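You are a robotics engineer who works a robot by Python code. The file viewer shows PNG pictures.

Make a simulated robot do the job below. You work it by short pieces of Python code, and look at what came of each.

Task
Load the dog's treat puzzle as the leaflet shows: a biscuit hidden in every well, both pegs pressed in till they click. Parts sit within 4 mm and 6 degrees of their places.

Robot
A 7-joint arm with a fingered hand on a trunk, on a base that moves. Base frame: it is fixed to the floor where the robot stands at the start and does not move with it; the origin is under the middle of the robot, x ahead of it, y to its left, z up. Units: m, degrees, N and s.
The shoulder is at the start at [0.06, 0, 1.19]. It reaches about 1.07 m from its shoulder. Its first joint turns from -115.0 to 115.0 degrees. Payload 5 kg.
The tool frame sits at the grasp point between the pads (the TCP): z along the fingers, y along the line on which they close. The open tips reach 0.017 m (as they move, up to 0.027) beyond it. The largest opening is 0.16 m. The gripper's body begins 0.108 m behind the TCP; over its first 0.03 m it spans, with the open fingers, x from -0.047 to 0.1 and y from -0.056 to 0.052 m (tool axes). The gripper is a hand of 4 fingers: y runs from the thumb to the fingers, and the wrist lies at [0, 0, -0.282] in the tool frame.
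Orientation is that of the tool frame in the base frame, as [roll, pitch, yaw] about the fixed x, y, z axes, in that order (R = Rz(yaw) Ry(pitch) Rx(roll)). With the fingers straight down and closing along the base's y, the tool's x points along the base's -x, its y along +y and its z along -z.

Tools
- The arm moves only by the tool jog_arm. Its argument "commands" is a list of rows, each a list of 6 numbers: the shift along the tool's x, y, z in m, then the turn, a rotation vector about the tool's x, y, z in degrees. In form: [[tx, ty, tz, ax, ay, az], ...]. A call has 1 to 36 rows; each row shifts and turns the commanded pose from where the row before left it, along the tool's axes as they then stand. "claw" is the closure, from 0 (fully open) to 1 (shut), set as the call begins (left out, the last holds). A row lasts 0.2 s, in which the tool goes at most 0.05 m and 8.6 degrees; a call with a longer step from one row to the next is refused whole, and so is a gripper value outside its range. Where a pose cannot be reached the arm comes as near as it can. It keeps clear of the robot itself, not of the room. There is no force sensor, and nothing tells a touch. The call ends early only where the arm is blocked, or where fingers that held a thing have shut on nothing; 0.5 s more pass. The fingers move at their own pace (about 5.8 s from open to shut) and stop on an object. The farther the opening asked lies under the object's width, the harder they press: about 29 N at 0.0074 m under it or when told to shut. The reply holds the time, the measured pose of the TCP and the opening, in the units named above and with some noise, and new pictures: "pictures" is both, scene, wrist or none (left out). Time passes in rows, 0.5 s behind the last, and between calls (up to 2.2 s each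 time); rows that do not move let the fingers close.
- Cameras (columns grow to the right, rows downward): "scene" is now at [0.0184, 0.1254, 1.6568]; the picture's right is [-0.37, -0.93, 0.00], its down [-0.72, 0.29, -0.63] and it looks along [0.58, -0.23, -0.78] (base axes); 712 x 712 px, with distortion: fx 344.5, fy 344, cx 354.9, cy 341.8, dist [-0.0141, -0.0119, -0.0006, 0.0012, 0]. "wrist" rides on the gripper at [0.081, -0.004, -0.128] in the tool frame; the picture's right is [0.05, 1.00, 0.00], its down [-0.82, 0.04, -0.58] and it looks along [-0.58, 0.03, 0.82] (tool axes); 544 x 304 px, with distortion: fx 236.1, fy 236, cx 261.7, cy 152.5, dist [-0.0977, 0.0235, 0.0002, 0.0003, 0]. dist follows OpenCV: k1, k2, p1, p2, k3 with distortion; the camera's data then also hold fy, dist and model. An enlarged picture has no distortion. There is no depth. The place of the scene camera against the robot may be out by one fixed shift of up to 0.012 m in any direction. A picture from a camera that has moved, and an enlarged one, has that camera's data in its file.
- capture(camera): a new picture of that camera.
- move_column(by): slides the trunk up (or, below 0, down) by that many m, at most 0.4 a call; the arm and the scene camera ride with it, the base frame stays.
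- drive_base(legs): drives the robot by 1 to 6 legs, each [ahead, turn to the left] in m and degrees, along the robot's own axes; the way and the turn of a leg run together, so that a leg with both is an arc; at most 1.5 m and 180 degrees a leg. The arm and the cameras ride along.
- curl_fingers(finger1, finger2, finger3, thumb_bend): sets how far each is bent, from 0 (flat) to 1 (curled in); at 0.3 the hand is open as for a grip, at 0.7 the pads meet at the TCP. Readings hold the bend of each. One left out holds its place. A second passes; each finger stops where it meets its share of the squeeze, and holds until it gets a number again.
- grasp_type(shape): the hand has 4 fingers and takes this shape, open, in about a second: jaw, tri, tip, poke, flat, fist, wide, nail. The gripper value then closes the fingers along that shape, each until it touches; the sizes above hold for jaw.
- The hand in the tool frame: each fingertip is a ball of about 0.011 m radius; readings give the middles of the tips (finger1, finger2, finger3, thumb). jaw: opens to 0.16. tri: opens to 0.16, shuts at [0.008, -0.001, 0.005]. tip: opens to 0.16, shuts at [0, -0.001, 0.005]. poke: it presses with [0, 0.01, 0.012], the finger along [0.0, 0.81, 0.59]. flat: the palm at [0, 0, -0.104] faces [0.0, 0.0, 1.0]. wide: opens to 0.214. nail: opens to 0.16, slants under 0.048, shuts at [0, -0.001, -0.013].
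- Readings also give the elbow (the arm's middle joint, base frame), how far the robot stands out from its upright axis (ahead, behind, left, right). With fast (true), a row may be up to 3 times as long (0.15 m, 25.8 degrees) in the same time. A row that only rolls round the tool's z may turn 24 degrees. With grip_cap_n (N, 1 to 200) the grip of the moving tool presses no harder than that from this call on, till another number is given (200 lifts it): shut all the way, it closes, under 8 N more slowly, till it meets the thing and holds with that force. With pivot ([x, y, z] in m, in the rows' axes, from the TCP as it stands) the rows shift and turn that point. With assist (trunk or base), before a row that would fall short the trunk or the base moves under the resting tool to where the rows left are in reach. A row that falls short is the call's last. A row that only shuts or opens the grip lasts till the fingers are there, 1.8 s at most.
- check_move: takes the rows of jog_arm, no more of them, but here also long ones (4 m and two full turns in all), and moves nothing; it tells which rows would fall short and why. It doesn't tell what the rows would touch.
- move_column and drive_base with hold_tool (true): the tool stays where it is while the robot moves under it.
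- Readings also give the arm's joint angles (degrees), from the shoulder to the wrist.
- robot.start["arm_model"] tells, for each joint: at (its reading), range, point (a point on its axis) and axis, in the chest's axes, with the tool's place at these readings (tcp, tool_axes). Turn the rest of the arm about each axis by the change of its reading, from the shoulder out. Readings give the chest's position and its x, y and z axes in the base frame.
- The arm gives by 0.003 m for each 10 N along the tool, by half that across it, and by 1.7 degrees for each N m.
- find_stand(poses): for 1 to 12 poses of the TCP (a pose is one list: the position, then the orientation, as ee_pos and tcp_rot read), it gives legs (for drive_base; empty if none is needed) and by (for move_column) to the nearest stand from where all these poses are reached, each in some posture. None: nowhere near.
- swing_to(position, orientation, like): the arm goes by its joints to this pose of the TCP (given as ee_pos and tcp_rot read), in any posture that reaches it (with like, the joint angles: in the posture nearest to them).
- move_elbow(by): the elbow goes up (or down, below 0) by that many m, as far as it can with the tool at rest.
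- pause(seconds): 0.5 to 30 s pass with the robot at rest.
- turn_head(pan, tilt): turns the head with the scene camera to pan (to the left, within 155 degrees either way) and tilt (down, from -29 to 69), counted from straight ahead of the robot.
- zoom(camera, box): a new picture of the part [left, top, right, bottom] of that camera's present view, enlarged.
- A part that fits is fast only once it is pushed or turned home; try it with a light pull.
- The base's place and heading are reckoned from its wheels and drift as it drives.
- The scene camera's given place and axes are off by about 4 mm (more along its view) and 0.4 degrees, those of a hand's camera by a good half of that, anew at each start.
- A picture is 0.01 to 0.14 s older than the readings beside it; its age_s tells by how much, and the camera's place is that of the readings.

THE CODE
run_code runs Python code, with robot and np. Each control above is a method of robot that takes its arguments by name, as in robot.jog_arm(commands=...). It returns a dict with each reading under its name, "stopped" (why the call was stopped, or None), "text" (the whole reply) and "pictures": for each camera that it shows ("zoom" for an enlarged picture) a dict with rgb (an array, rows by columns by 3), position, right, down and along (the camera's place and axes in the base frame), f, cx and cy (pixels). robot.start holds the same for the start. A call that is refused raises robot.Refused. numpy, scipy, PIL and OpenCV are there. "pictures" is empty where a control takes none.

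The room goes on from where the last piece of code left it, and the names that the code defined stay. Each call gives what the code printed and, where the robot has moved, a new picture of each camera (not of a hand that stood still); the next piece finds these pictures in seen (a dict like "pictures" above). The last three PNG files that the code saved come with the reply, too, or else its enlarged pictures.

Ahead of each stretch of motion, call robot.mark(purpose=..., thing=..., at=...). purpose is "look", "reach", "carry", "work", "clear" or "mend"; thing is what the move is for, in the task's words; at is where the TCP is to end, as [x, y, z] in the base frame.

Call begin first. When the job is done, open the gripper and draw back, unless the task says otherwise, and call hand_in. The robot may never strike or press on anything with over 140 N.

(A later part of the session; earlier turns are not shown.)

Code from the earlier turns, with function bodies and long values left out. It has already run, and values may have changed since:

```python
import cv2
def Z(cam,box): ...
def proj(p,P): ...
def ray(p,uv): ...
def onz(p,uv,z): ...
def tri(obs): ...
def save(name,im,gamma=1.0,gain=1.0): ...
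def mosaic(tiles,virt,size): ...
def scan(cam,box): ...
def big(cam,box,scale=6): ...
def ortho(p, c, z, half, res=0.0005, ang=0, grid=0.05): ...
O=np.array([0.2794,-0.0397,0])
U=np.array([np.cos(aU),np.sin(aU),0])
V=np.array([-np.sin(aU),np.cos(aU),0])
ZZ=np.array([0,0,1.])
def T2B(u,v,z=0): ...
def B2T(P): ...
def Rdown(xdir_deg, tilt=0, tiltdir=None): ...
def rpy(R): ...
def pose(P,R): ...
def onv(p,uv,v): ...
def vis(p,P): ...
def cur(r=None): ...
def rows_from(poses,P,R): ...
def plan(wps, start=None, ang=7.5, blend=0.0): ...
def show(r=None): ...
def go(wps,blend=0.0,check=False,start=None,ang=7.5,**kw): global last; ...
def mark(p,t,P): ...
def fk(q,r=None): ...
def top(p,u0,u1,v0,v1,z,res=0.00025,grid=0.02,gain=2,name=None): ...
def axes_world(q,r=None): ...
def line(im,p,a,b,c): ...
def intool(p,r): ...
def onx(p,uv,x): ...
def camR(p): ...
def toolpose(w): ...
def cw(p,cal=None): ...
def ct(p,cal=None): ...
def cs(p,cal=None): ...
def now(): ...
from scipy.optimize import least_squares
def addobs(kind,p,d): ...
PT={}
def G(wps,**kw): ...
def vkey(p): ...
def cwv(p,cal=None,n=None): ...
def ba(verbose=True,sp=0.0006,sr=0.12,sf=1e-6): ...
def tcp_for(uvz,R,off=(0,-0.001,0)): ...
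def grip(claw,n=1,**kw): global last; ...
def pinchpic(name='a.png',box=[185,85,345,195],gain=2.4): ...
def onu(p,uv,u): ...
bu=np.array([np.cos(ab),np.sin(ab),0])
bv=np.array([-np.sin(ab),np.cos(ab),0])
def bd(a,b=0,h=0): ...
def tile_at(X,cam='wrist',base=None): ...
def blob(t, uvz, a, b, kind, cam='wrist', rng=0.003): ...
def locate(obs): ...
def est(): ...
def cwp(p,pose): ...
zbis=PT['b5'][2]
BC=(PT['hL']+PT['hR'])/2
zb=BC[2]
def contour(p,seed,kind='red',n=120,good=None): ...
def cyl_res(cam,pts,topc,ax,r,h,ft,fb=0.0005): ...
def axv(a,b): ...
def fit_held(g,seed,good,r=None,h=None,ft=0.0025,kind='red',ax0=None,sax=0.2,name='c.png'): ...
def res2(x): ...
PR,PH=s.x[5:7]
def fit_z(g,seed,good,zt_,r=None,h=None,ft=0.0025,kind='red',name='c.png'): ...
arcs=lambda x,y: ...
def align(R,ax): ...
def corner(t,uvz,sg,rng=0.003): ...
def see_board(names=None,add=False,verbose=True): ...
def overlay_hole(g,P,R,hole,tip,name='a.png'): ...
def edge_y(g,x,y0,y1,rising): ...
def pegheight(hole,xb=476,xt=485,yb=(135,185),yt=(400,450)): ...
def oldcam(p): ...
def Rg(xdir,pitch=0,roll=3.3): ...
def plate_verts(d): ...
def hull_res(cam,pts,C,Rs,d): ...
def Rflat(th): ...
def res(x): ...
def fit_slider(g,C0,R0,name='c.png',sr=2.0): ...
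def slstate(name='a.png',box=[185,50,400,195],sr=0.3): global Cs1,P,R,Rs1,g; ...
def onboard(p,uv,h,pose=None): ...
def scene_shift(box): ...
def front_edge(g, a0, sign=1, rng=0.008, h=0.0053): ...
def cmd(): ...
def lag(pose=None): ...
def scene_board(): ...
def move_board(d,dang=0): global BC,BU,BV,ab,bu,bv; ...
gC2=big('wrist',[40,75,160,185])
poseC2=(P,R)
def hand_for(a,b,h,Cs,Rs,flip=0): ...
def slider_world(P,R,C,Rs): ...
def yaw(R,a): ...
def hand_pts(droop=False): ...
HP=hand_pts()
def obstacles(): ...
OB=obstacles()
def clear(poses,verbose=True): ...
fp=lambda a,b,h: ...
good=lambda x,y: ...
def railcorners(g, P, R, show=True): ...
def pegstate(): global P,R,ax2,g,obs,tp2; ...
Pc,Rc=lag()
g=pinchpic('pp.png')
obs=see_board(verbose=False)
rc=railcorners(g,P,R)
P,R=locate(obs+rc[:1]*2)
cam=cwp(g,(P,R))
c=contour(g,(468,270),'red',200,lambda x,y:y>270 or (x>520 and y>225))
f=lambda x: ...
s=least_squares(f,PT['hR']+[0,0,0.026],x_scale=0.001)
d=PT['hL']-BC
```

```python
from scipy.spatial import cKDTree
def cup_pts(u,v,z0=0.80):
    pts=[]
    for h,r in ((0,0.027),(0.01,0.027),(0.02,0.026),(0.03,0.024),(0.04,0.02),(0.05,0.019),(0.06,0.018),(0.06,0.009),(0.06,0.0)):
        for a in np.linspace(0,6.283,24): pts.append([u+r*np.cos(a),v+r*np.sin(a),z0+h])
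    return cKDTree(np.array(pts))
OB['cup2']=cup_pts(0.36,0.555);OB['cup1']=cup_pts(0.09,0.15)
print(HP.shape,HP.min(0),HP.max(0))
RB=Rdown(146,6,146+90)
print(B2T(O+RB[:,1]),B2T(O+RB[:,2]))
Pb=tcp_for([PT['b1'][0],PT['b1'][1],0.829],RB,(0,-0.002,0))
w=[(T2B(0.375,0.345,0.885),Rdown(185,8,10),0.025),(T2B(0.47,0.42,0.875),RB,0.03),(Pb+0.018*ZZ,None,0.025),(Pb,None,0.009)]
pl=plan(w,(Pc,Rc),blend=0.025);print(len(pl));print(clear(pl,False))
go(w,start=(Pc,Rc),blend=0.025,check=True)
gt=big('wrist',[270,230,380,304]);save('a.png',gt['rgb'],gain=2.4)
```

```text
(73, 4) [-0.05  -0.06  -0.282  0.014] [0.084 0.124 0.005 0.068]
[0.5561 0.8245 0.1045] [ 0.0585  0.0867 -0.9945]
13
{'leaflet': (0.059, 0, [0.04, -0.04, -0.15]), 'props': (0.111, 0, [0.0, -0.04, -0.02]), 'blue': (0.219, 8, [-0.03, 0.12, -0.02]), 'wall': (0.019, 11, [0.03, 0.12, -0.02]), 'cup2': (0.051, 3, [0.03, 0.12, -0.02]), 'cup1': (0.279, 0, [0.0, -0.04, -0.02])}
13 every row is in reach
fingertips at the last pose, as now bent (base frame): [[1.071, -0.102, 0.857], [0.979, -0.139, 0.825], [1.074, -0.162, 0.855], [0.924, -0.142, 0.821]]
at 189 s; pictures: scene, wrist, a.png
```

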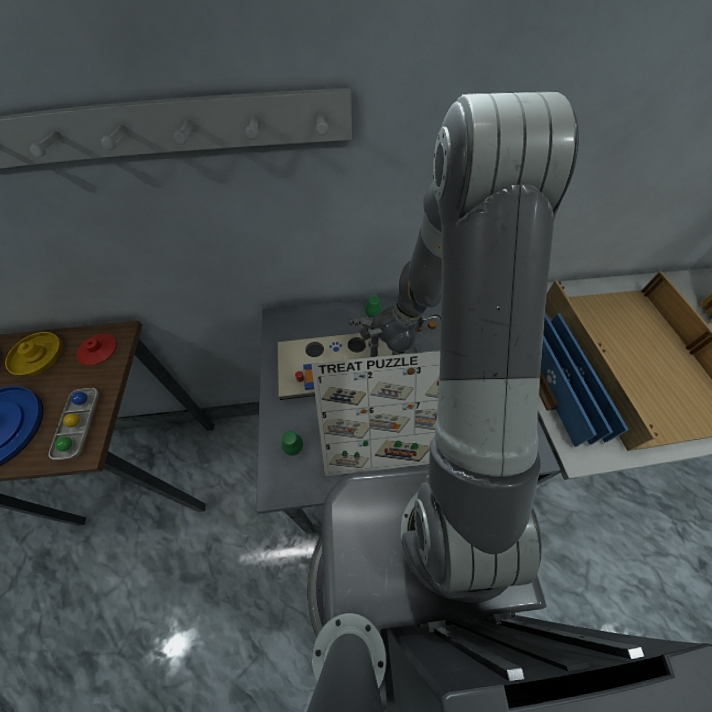

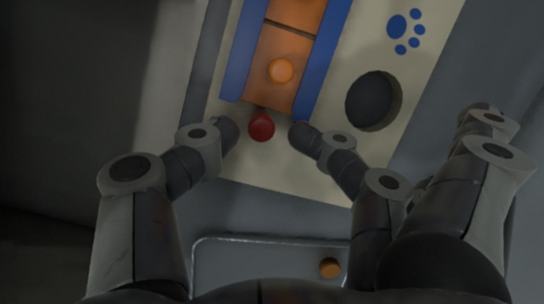

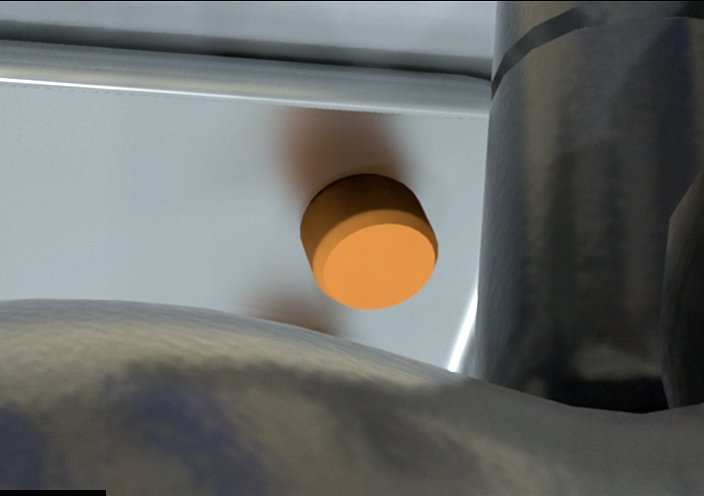

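```python
print(B2T(onz(cwp(gt,(P,R)),[376,266],zbis))-PT['b1'])
RB=Rdown(143,6,143+90)
Pb=tcp_for([PT['b1'][0],PT['b1'][1],0.829],RB,(0,-0.002,0))
mark('reach','fourth biscuit',Pb-0.018*ZZ)
last=robot.grasp_type(shape='nail');print(last['stopped'],last['fingertips'])
Pc,Rc=cmd()
w=[(T2B(0.375,0.345,0.885),Rdown(185,8,10),0.012),(T2B(0.47,0.42,0.878),RB,0.016),(Pb+0.024*ZZ,None,0.014),(Pb,None,0.006)]
print(len(plan(w,(Pc,Rc),blend=0.025)))
go(w,start=(Pc,Rc),blend=0.025,claw=0.83,grip_cap_n=15)
Pc,Rc=lag();P,R=est()
g=pinchpic('pp.png')
```

```text
[[ 0.0017 -0.0005  0.0004]]
None [[0.0298, 0.124, -0.0152], [-0.0003, 0.09, 0.0064], [-0.0303, 0.1232, -0.0136], [0.0, -0.0894, 0.0059]]
21
t 194.8 stop None uvz [0.4903 0.4684 0.83  ] rot [174.1, 0.1, 90.8] open 0.0284 q [-12.5, 52.6, -28.6, 98.8, 28.6, 37.9, -13.3] chest z 1.1905
cmd [0.492  0.4695 0.8296] [173.9919  -0.0146  90.7346] actual-cmd [-0.0012 -0.001   0.0005] rot(u,v,z) [-0.0408  0.0332  0.0364]
at 195 s; pictures: scene, wrist, pp.png
```

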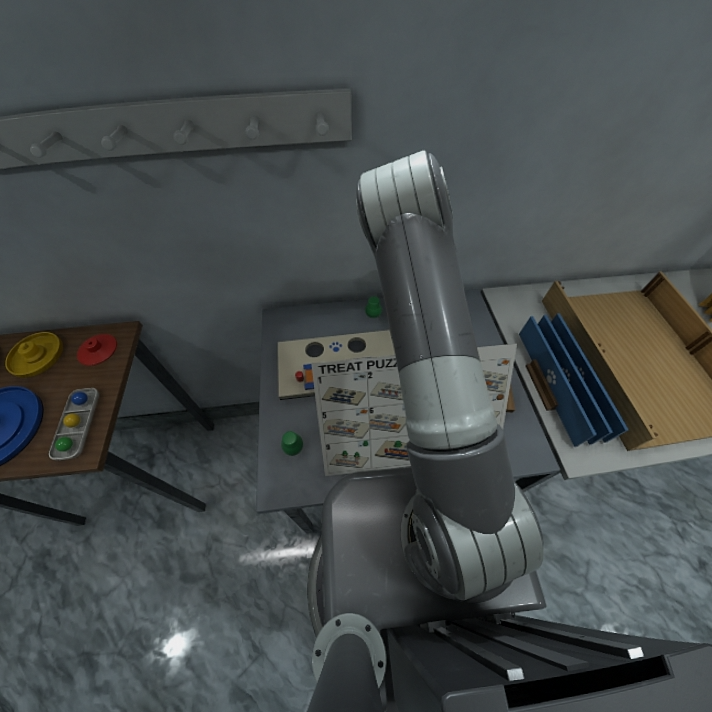

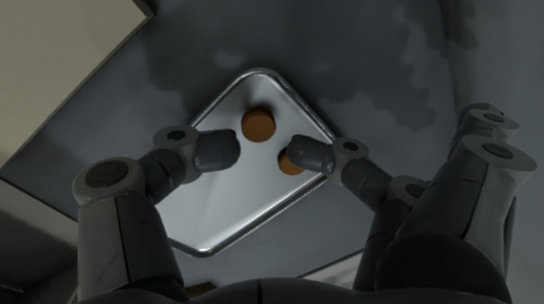

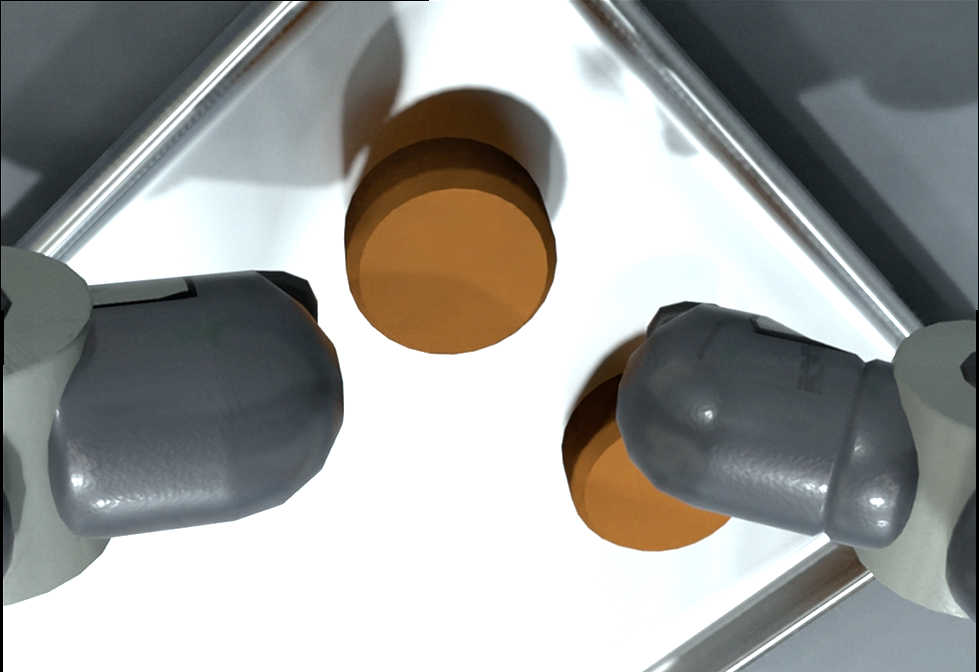

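```python
X=B2T(onz(cwp(g,(P,R)),[452,269.5],zbis))[0];print(X,X-PT['b1'],last['fingertips'])
X2=B2T(onz(cwp(g,(P,R)),[665,491],zbis))[0];print(X2-PT['b2'])
Pt=tcp_for([X[0],X[1],zbis-0.004],RB,(0,-0.002,0));print(B2T(Pt),B2T(P),B2T(Pc))
go([(Pt+0.006*ZZ,RB,0.0065),(Pt,RB,0.003)],start=(Pc,Rc))
Pc,Rc=lag();P,R=est()
g=pinchpic('pp.png')
```

```text
[0.4901 0.4662 0.8147] [-0.0001 -0.0014  0.0004] [[0.0298, 0.124, -0.0152], [-0.0003, 0.0234, -0.0116], [-0.0295, 0.125, -0.0142], [-0.0004, -0.0273, -0.0134]]
[ 0.0009 -0.003   0.0004]
[0.4913 0.4678 0.8109] [0.4908 0.4685 0.8301] [0.492  0.4695 0.8296]
t 195.8 stop None uvz [0.4897 0.468  0.811 ] rot [174.1, 0.1, 90.8] open 0.0284 q [-11.5, 54.4, -27.3, 98.4, 30.0, 36.0, -13.5] chest z 1.1906
cmd [0.4914 0.4678 0.8109] [173.9726  -0.0168  90.8378] actual-cmd [-0.0013 -0.0002  0.0004] rot(u,v,z) [-0.104   0.0557 -0.0231]
at 196 s; pictures: scene, wrist, pp.png
```

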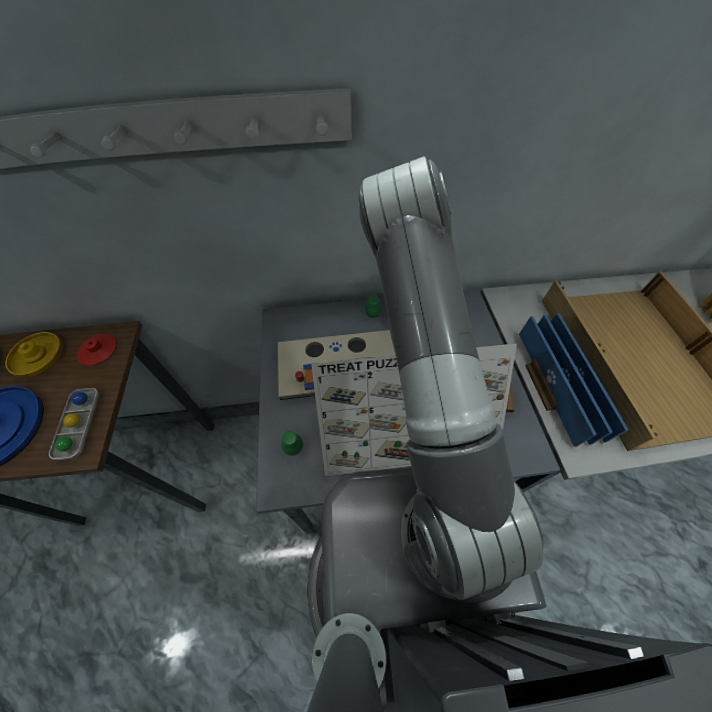

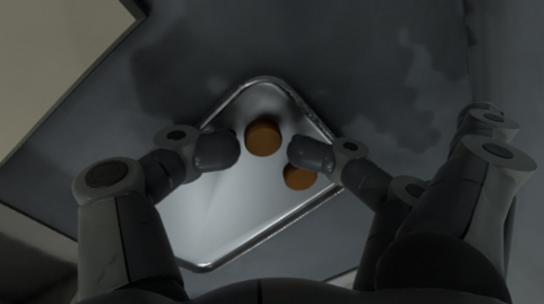

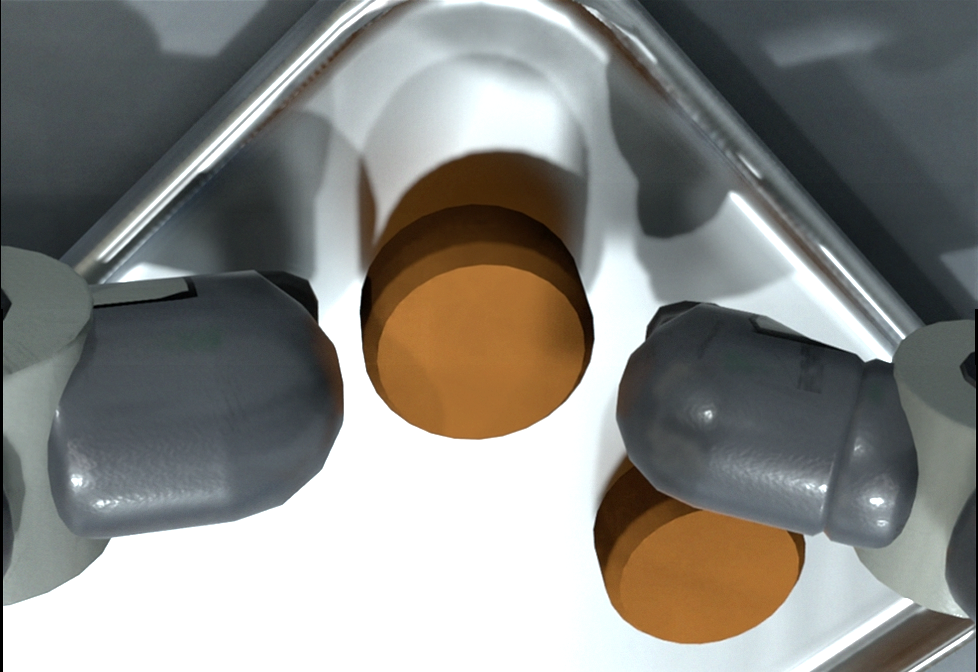

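```python
print(onz(ct(g),[481,351],-0.004))
grip(0.924,grip_cap_n=8)
W1=bd(-0.061,0.090,0);W2=bd(0.061,0.090,0)
mark('carry','fourth biscuit',T2B(*W1))
Pc,Rc=lag()
go([(Pc+0.024*ZZ,None,0.008)],start=(Pc,Rc))
Pc,Rc=lag();P,R=est()
g=pinchpic('pp.png')
```

```text
[[ 0.0001 -0.0006 -0.004 ]]
t 197.1 stop None uvz [0.4908 0.4658 0.8104] rot [174.1, 0.1, 90.8] open 0.0157 q [-11.5, 54.4, -27.2, 98.4, 30.1, 35.9, -13.5] chest z 1.1905
[0.0, 0.0178, -0.0124] [-0.0007, -0.0225, -0.0142] [0.08, 0.72, 0.09, 0.56]
cmd [0.491  0.4678 0.8108] [173.9707  -0.0335  90.8086] actual-cmd [-0.0004 -0.0012 -0.0001] rot(u,v,z) [-0.0948  0.037  -0.004 ]
t 198.2 stop None uvz [0.4914 0.4679 0.835 ] rot [174.0, 0.0, 90.7] open 0.0136 q [-12.5, 51.8, -28.7, 99.3, 28.1, 38.0, -13.1] chest z 1.1905
cmd [0.4914 0.4679 0.8352] [174.0407  -0.0375  90.7909] actual-cmd [ 0.0002  0.0001 -0.0003] rot(u,v,z) [ 0.0066  0.0187 -0.0465]
at 198 s; pictures: scene, wrist, pp.png
```

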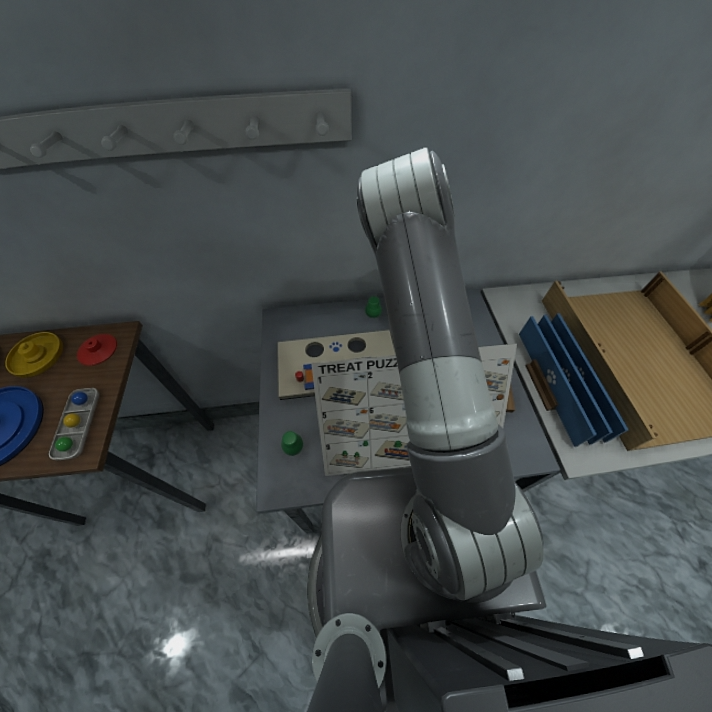

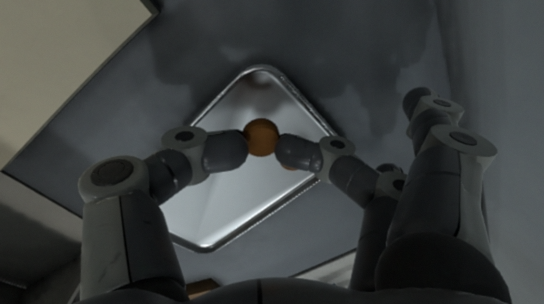

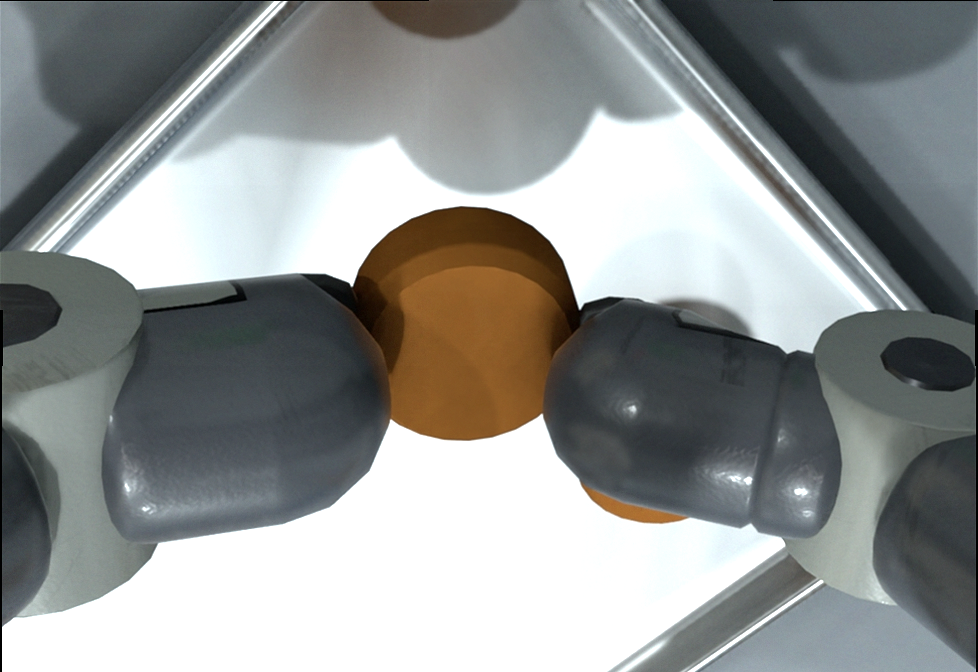

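```python
off=onz(ct(g),[472,352],-0.004)[0];print(off)
c=ct(g)
for px in ((18,311),(928,364)):
    D=ray(c,px)[0]
    for xx in (0.011,0.013,0.015): print(px,c['position']+D*(xx-c['position'][0])/D[0])
print(last['fingertips'])
gw=big('wrist',[60,80,420,260],3);save('a.png',gw['rgb'],gain=2.2)
```

```text
[-0.     -0.0015 -0.004 ]
(18, 311) [ 0.011  -0.0444 -0.0173]
(18, 311) [ 0.013  -0.0433 -0.0206]
(18, 311) [ 0.015  -0.0422 -0.0238]
(928, 364) [ 0.011   0.0405 -0.0201]
(928, 364) [ 0.013   0.0392 -0.0233]
(928, 364) [ 0.015   0.0379 -0.0264]
[[0.0306, 0.0966, 0.0037], [0.0, 0.0169, -0.0104], [-0.0296, 0.0964, 0.0036], [-0.0007, -0.0225, -0.0142]]
at 198 s; pictures: a.png
```

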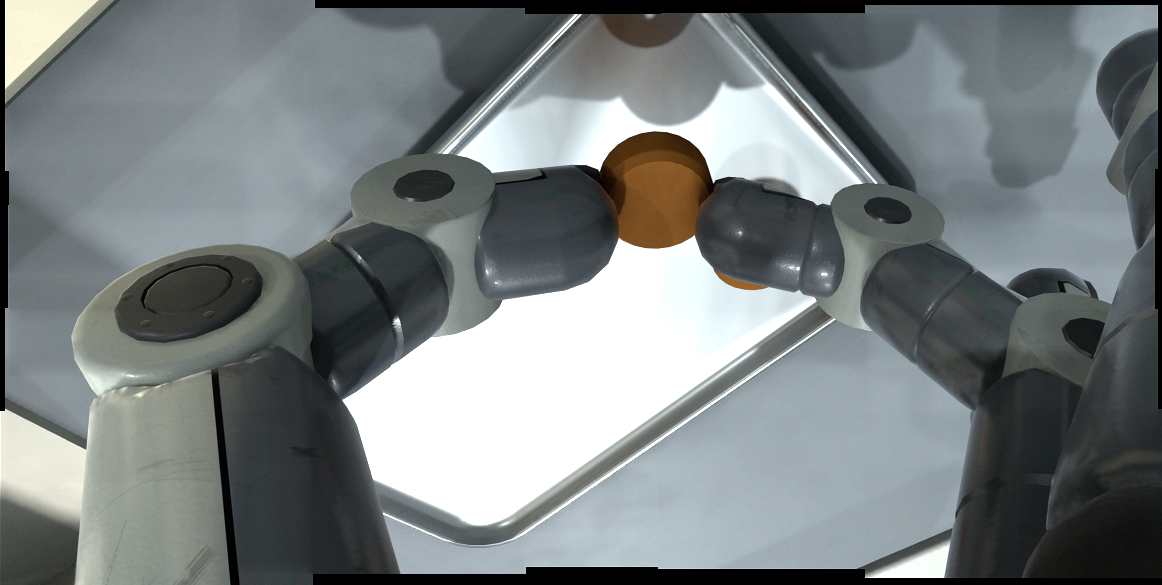

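```python
RW=Rdown(137,6,137+90)
Pw=tcp_for(W1+[0,0,0.026],RW,off)
w=[(T2B(0.475,0.44,0.868),None,0.016),(T2B(0.40,0.41,0.88),None,0.03),(T2B(0.26,0.405,0.88),RW,0.035),(Pw+0.015*ZZ+0.01*U,None,0.025),(Pw,None,0.009)]
pl=plan(w,(Pc,Rc),blend=0.025);print(len(pl));print(clear(pl,False))
go(w,start=(Pc,Rc),blend=0.025)
Pc,Rc=lag();P,R=est()
obs=see_board()
c=cwp(robot.capture(camera='wrist')['pictures']['wrist'],(P,R))
print(proj(c,T2B(*PT['hR'])),proj(c,T2B(*PT['hL'])))
g=pinchpic('pp.png')
```

```text
18
{'leaflet': (0.102, 9, [-0.04, -0.04, -0.15]), 'props': (0.115, 8, [0.0, -0.06, -0.05]), 'blue': (0.216, 0, [-0.03, 0.12, -0.02]), 'wall': (0.032, 0, [0.03, 0.12, -0.02]), 'cup2': (0.031, 8, [0.03, 0.1, 0.0]), 'cup1': (0.194, 17, [0.0, -0.06, -0.05])}
t 202.5 stop None uvz [0.1733 0.4218 0.8443] rot [173.9, 0.0, 85.0] open 0.0136 q [-52.9, 51.8, -36.3, 103.0, 29.2, 41.6, 24.3] chest z 1.1889
cmd [0.1738 0.4233 0.8455] [174.0187   0.0219  84.8999] actual-cmd [-0.0006 -0.0008 -0.0012] rot(u,v,z) [ 0.1323 -0.1141  0.1441]
paw d [-0.0007 -0.0016]
p4 d [-0.0008 -0.0016]
bdNL d [-0.0002 -0.001 ]
[[291.9758 257.8207]] [[133.5625 157.1268]]
at 202 s; pictures: scene, wrist, pp.png
```

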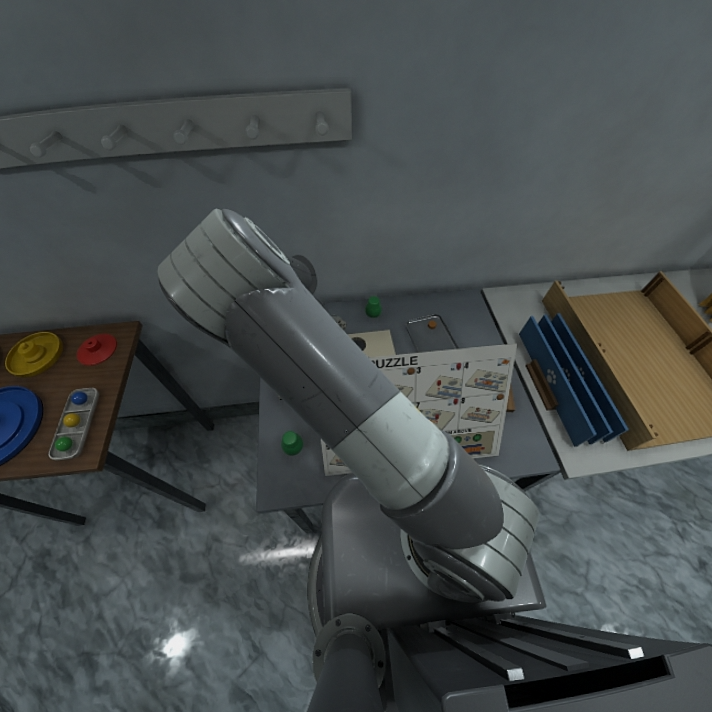

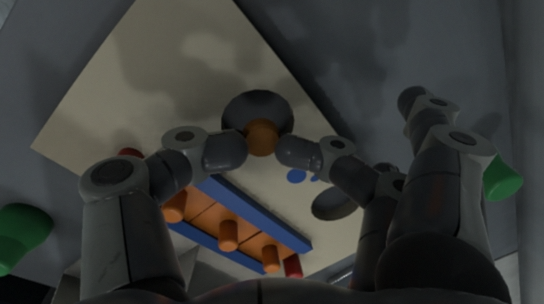

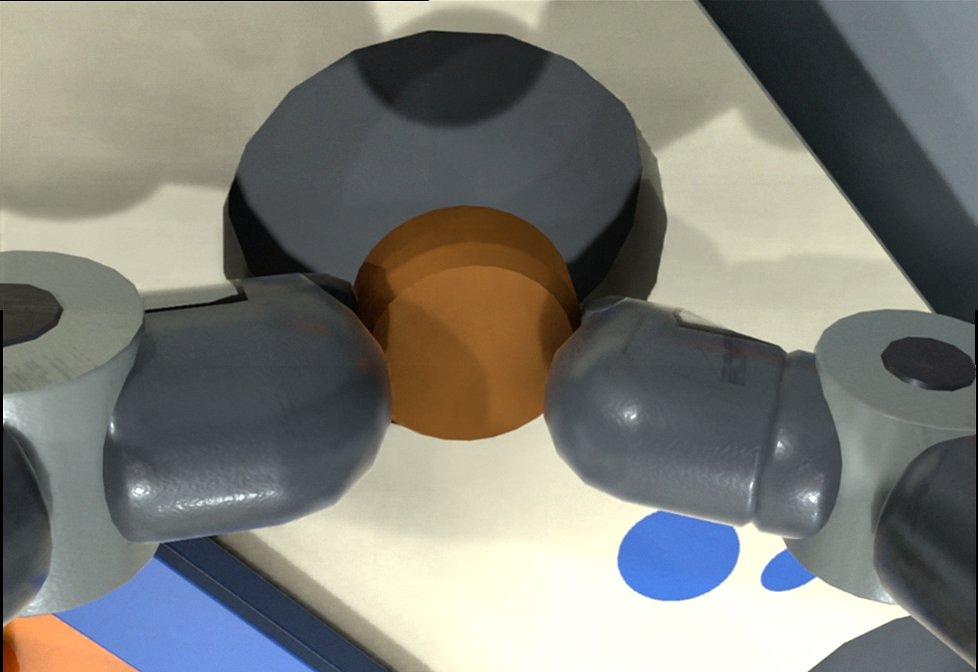

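```python
P,R=locate(obs);poseW1=(P.copy(),R.copy())
print(onboard(g,[[223,235],[666,222],[440,31],[245,147],[625,103]],0)-[-0.061,0.09])
gp=big('wrist',[245,228,325,284]);cam=cwp(gp,(P,R))
im=cv2.resize(np.clip(gp['rgb']*2.6,0,255).astype(np.uint8),None,fx=2,fy=2,interpolation=cv2.INTER_CUBIC)
im2=im.copy()
for h in (0,0.026):
    for a in np.linspace(0,6.283,30): cv2.circle(im2,tuple(np.round(proj(cam,T2B(*PT['hR'])+h*ZZ+PR*(np.cos(a)*U+np.sin(a)*V))[0]*2+0.5).astype(int)),1,(0,255,255),-1)
save('a.png',im2)
gc1=big('wrist',[0,190,80,290]);gc2=big('wrist',[464,130,544,230])
save('b.png',gc1['rgb'],gain=2.4);save('c.png',gc2['rgb'],gain=2.4)
```

```text
noise [0.0015 0.0008 0.0005] [0.0014 0.0043 0.0085] max res 0.33 sd [0.0002 0.0002 0.0002] TCP [0.1733 0.4249 0.8449]
[[-0.0195 -0.0183]
 [ 0.0156  0.022 ]
 [-0.0211  0.0169]
 [-0.0257 -0.0085]
 [-0.0003  0.0273]]
at 202 s; pictures: a.png, b.png, c.png
```

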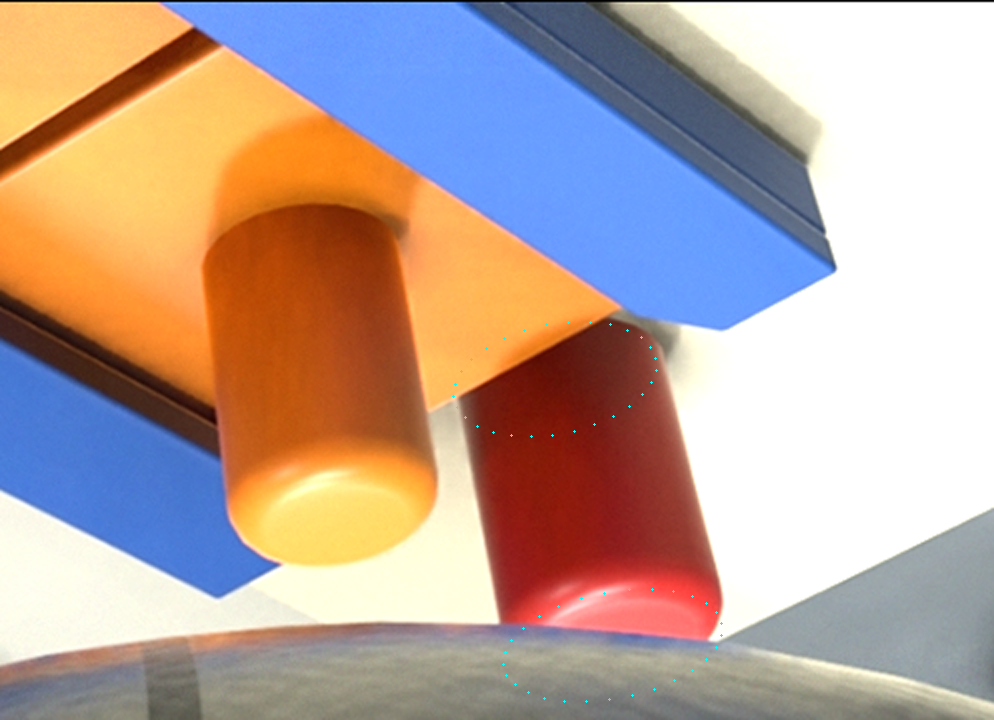

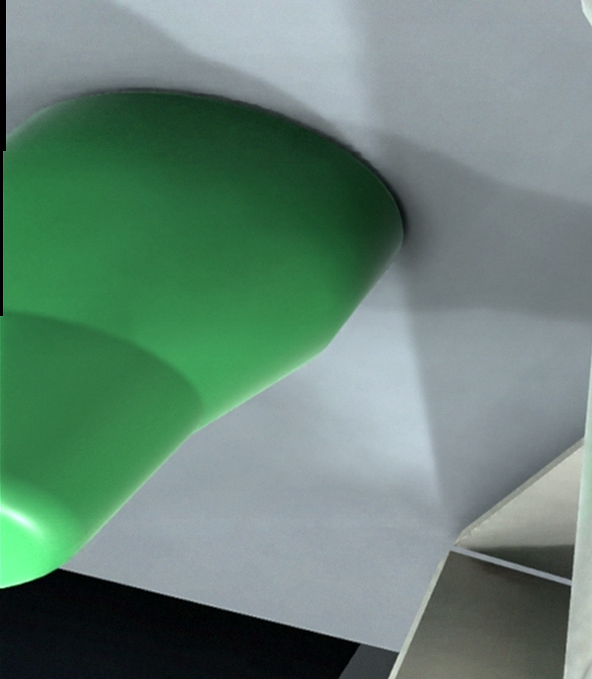

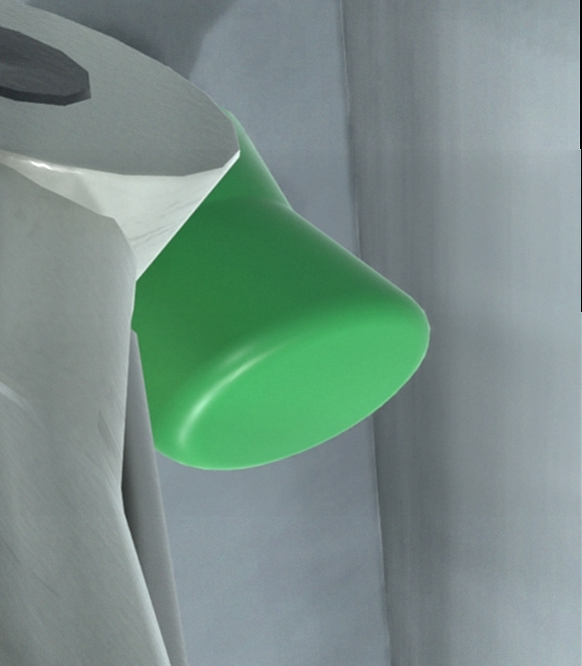

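```python
d=B2T(P+R@off)-W1;print(d)
Pt=Pc-d[0]*U-d[1]*V+(zb+0.002-B2T(P)[2])*ZZ
for f in last['fingertips']:
    x=B2T(P+(Pt-Pc)+R@np.array(f))-BC;print(x@bu,x@bv,B2T(P+(Pt-Pc)+R@np.array(f))[2]-zb)
x=PT['bdFR']-BC;print(x@bu,x@bv)
go([(Pt+0.007*ZZ,None,0.0065),(Pt,None,0.0035)],start=(Pc,Rc))
Pc,Rc=lag();P,R=est()
g=pinchpic('pp.png')
```

```text
[-0.0008  0.0011  0.0255]
-0.01750455592972171 0.1811816384799558 0.007761469928980191
-0.049135262843549736 0.10299433017759936 0.01416640556985782
0.02660862431315107 0.14095530078440843 0.0071965943111534925
-0.07531920529134861 0.07330496103816585 0.013684204374499465
0.16522538499571499 0.12997847874807705
t 203.6 stop None uvz [0.1742 0.4228 0.8256] rot [173.9, 0.0, 85.0] open 0.0136 q [-51.7, 53.5, -34.7, 102.7, 30.9, 39.5, 24.0] chest z 1.1889
cmd [0.1746 0.4222 0.8257] [174.0105   0.0492  84.8919] actual-cmd [-0.0006  0.0002  0.    ] rot(u,v,z) [ 0.0719 -0.0995  0.1187]
at 204 s; pictures: scene, wrist, pp.png
```

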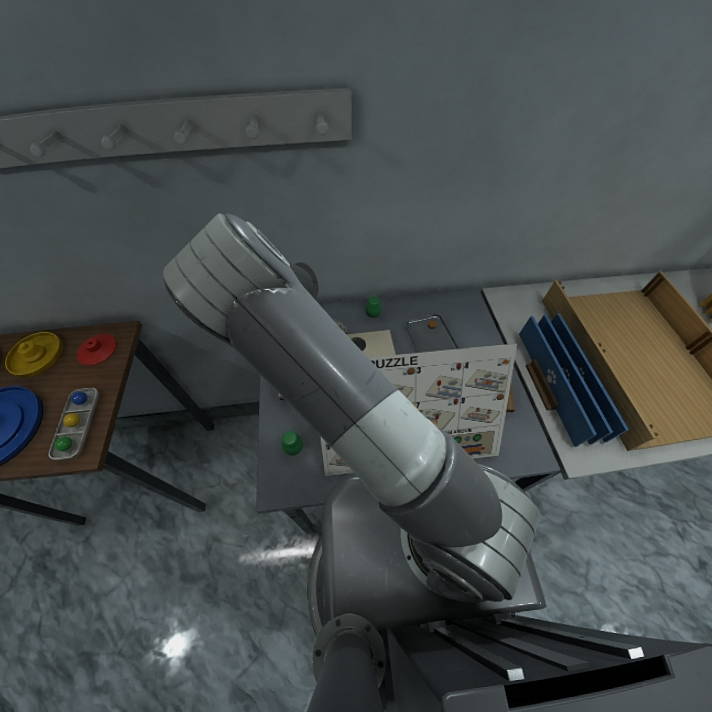

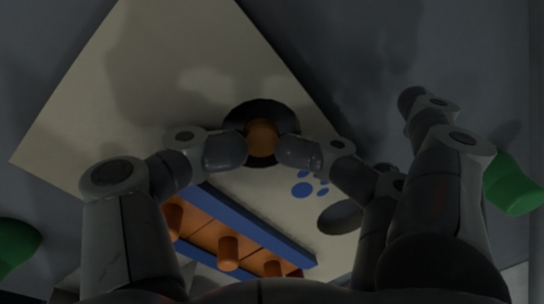

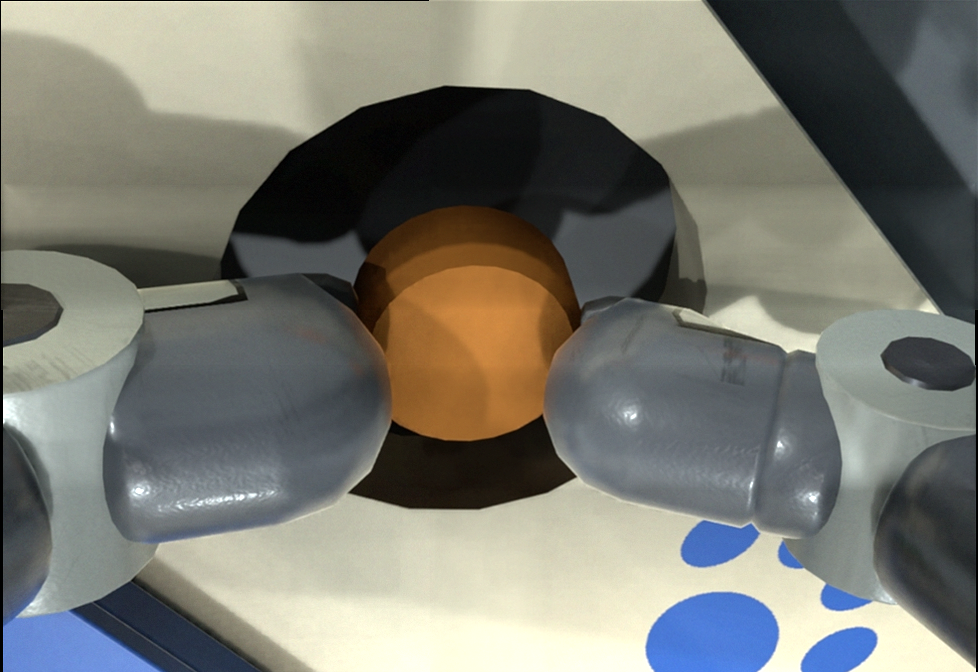

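```python
mark('clear','fourth biscuit',Pc+0.03*ZZ)
grip(0.83)
obs=see_board(verbose=False);print([o[1] for o in obs]);P,R=locate(obs);poseW1b=(P.copy(),R.copy())
g=pinchpic('pp.png')
gc2b=big('wrist',[464,135,544,235]);save('c.png',gc2b['rgb'],gain=2.4)
gc1b=big('wrist',[0,200,80,300])
```

```text
t 205.1 stop None uvz [0.1743 0.4228 0.8259] rot [173.9, 0.0, 85.0] open 0.0263 q [-51.7, 53.5, -34.8, 102.8, 30.9, 39.4, 24.0] chest z 1.1889
[0.0001, 0.0238, -0.0116] [0.0003, -0.0264, -0.0141] [0.03, 0.68, 0.02, 0.53]
['paw', 'p1', 'p3', 'p4', 'bdNL']
noise [ 0.0023  0.0006 -0.0007] [0.0053 0.0207 0.0328] max res 0.86 sd [0.0001 0.0001 0.0002] TCP [0.1747 0.424  0.8255]
at 205 s; pictures: scene, wrist, pp.png, c.png
```

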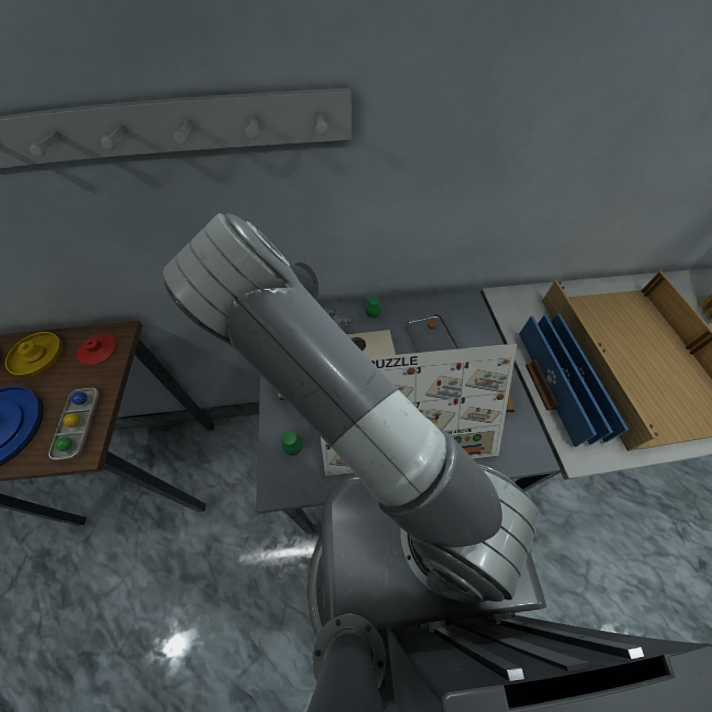

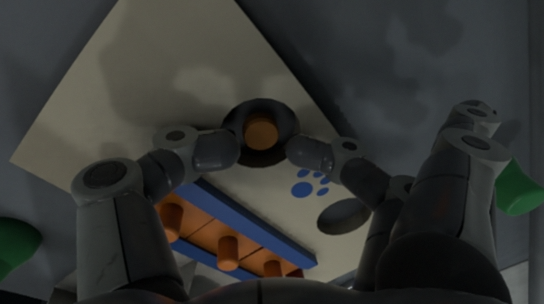

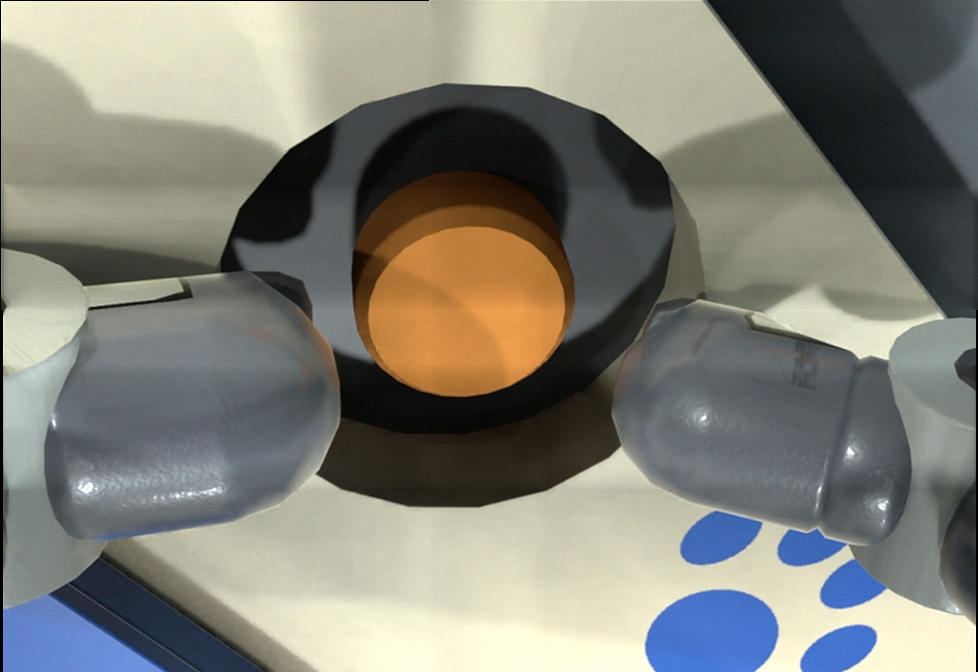

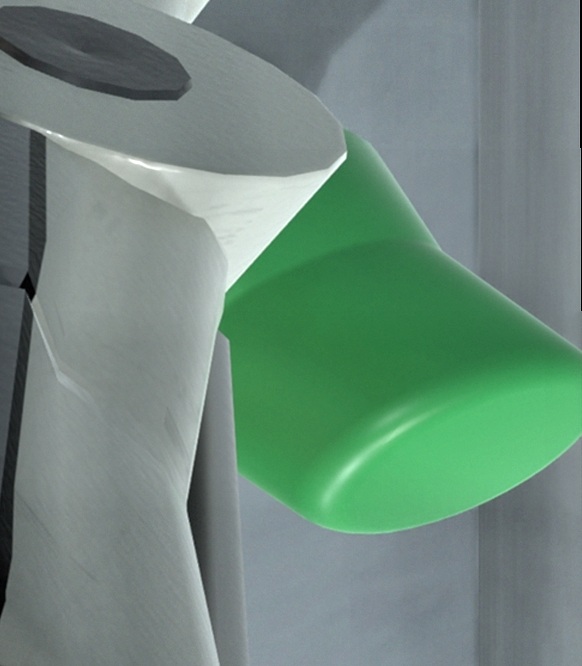

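```python
print('biscuit',onboard(g,[467,311],-0.003)-[-0.061,0.09])
e=onboard(g,[[445,83],[530,88],[604,116],[660,162],[363,98],[290,147],[240,208],[473,507],[550,490],[393,503],[325,478],[610,455]],0)-[-0.061,0.09]
s=least_squares(lambda x:np.linalg.norm(e-x[:2],axis=1)-x[2],[0,0,0.027]);print('well',s.x)
for h in (-0.012,-0.014,-0.016): print(h,np.linalg.norm(onboard(g,[[462,434],[388,431],[674,225]],h)-[-0.061,0.09]-s.x[:2],axis=1))
def cup_res(cam,pts,base,ax,sh):
    r0,h0,h1,r1,h2=sh;D=ray(cam,pts);o=cam['position']-base;t0=-(D@(o-ax*0.03))
    T=t0[:,None]+np.linspace(-0.05,0.05,401)[None];X=o+T[...,None]*D[:,None];z=X@ax;rho=np.sqrt(np.maximum((X*X).sum(2)-z*z,0))
    n=np.array([h1-h0,r0-r1]);n=n/np.linalg.norm(n)
    d1=np.maximum.reduce([rho-r0,-z,(rho-r0)*n[0]+(z-h0)*n[1],z-h1])
    f=0.003;a=rho-r1+f;b=z-h2+f
    d2=np.maximum(np.hypot(np.maximum(a,0),np.maximum(b,0))+np.minimum(np.maximum(a,b),0)-f,h0-z)
    return np.minimum(d1,d2).min(1)
def green_contour(p,seed,n=160,good=None):
    H_,W_=p['rgb'].shape[:2]
    return contour(p,seed,'green',n,lambda x,y:8<x<W_-8 and 8<y<H_-8 and (good is None or good(x,y)))
sc1=big('scene',[267,417,317,467]);sc2=big('scene',[349,281,399,331])
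print(sc1['rgb'].shape,gC2['rgb'].shape)
save('a.png',np.hstack([sc1['rgb'][:290,:290],sc2['rgb'][:290,:290]]),gain=2);save('b.png',gC2['rgb'],gain=2.4);save('c.png',gc1b['rgb'],gain=2.4)
```

```text
biscuit [[0.0012 0.0002]]
well [-0.0003  0.0004  0.027 ]
-0.012 [0.0249 0.0251 0.0261]
-0.014 [0.0264 0.0265 0.0266]
-0.016 [0.0279 0.0278 0.027 ]
(303, 302, 3) (719, 829, 3)
at 205 s; pictures: a.png, b.png, c.png
```

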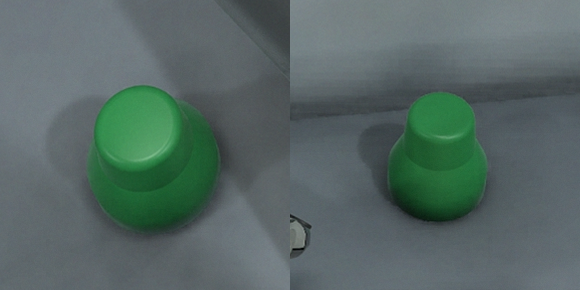

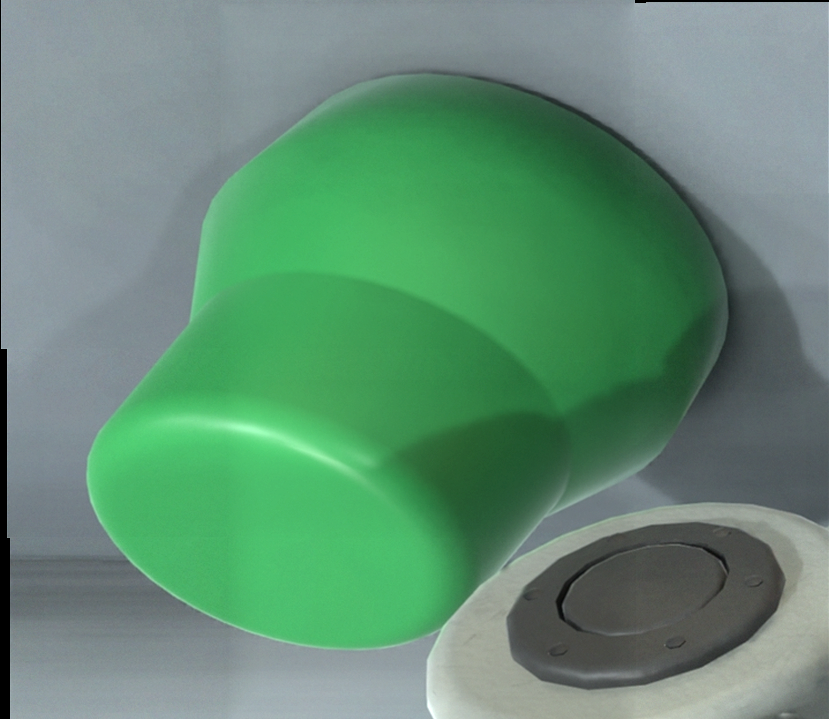

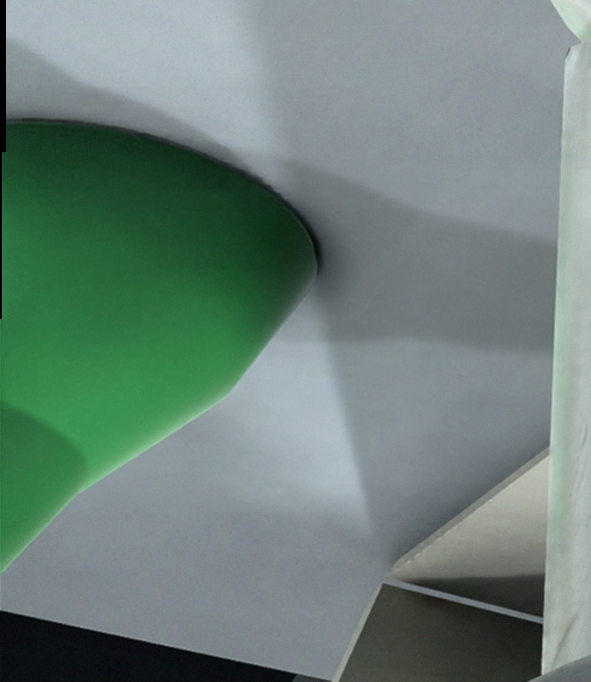

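```python
pC2=np.array([[430,73],[500,86],[560,106],[620,141],[680,194],[715,250],[728,310],[720,355],[690,410],[660,453],[600,490],[560,510],[530,538],[360,650],[280,640],[200,609],[130,562],[95,510],[87,470],[100,430],[140,380],[175,340],[194,290],[200,245],[215,198],[270,148],[330,99],[380,78]],float)
pc2=np.array([[260,162],[330,238],[390,282],[425,313],[429,335],[415,368],[370,414],[300,452],[220,470],[175,461]],float)
pc2b=np.array([[400,187],[425,227],[480,277],[560,337],[560,452],[480,502],[420,524],[360,534],[310,518],[260,485]],float)
pc1=np.array([[20,125],[70,98],[135,90],[220,99],[300,124],[360,160],[396,200],[403,235],[380,276],[340,330],[290,371],[220,414],[160,465],[100,532],[50,573],[15,586]],float)
pc1b=np.array([[20,121],[100,127],[180,149],[250,181],[300,225],[316,265],[290,316],[250,368],[190,419],[110,470],[50,520],[15,558]],float)
ps1=green_contour(sc1,(150,170),50);ps2=green_contour(sc2,(150,170),50)
views2=[(cwp(gC2,poseC2),pC2,1),(cwp(gc2,poseW1),pc2,0.5),(cwp(gc2b,poseW1b),pc2b,0.5),(cs(sc2),ps2,0.15)]
views1=[(cwp(gc1,poseW1),pc1,0.5),(cwp(gc1b,poseW1b),pc1b,0.5),(cs(sc1),ps1,0.15)]
def rs(x,sep=False):
    r=[cup_res(c,p,T2B(x[0],x[1],x[4]),ZZ,x[5:])*w*1e3 for c,p,w in views2]+[cup_res(c,p,T2B(x[2],x[3],x[4]),ZZ,x[5:])*w*1e3 for c,p,w in views1]
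    return r if sep else np.concatenate(r+[[(x[4]-0.80)*300]])
s=least_squares(rs,[0.36,0.555,0.09,0.15,0.80,0.026,0.02,0.038,0.016,0.06],x_scale=0.001,diff_step=1e-4)
print(s.x,[np.sqrt((r**2).mean()).round(2) for r in rs(s.x,True)])
```

```text
[0.3657 0.5575 0.0973 0.1613 0.8006 0.0259 0.016  0.0377 0.0178 0.0542] [np.float64(0.26), np.float64(0.25), np.float64(0.21), np.float64(0.18), np.float64(0.15), np.float64(0.13), np.float64(0.14)]
at 205 s; pictures: none, as the robot has not moved
```

```python
CUP=s.x[5:].copy();C2=np.r_[s.x[:2],s.x[4]];C1=np.r_[s.x[2:4],s.x[4]]
OB['cup2']=cup_pts(*C2[:2],0.796);OB['cup1']=cup_pts(*C1[:2],0.796)
RB=Rdown(222,6,222+90)
Pb=tcp_for([0.535,0.471,0.829],RB,(0,-0.002,0))
Pc,Rc=cmd()
w=[(Pc+0.03*ZZ,None,0.012),(T2B(0.24,0.42,0.882),Rdown(155,6,245),0.03),(T2B(0.46,0.45,0.882),Rdown(208,6,298),0.035),(Pb+0.035*ZZ-0.004*U,RB,0.028),(Pb,None,0.010)]
pl=plan(w,(Pc,Rc),blend=0.025);print(len(pl));o=clear(pl,False);print(o)
assert min(v[0] for v in o.values())>0.015
mark('reach','fifth biscuit',Pb-0.018*ZZ)
go(w,start=(Pc,Rc),blend=0.025)
Pc,Rc=lag();P,R=est()
g=pinchpic('pp.png')
```

```text
21
{'leaflet': (0.109, 0, [0.0, 0.0, -0.28]), 'props': (0.12, 6, [0.0, -0.06, -0.05]), 'blue': (0.172, 20, [-0.04, -0.04, -0.12]), 'wall': (0.023, 17, [-0.03, 0.12, -0.02]), 'cup2': (0.02, 9, [-0.03, 0.1, 0.0]), 'cup1': (0.179, 0, [0.0, -0.06, -0.05])}
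t 209.8 stop None uvz [0.5337 0.4722 0.829 ] rot [174.3, 0.0, 169.6] open 0.0264 q [12.1, 51.0, -6.0, 92.8, 6.8, 40.4, -85.1] chest z 1.1885
cmd [0.534  0.4724 0.8294] [174.0334  -0.0327 169.7717] actual-cmd [-0.0005 -0.      0.0001] rot(u,v,z) [-0.1335 -0.1546 -0.1149]
at 210 s; pictures: scene, wrist, pp.png
```

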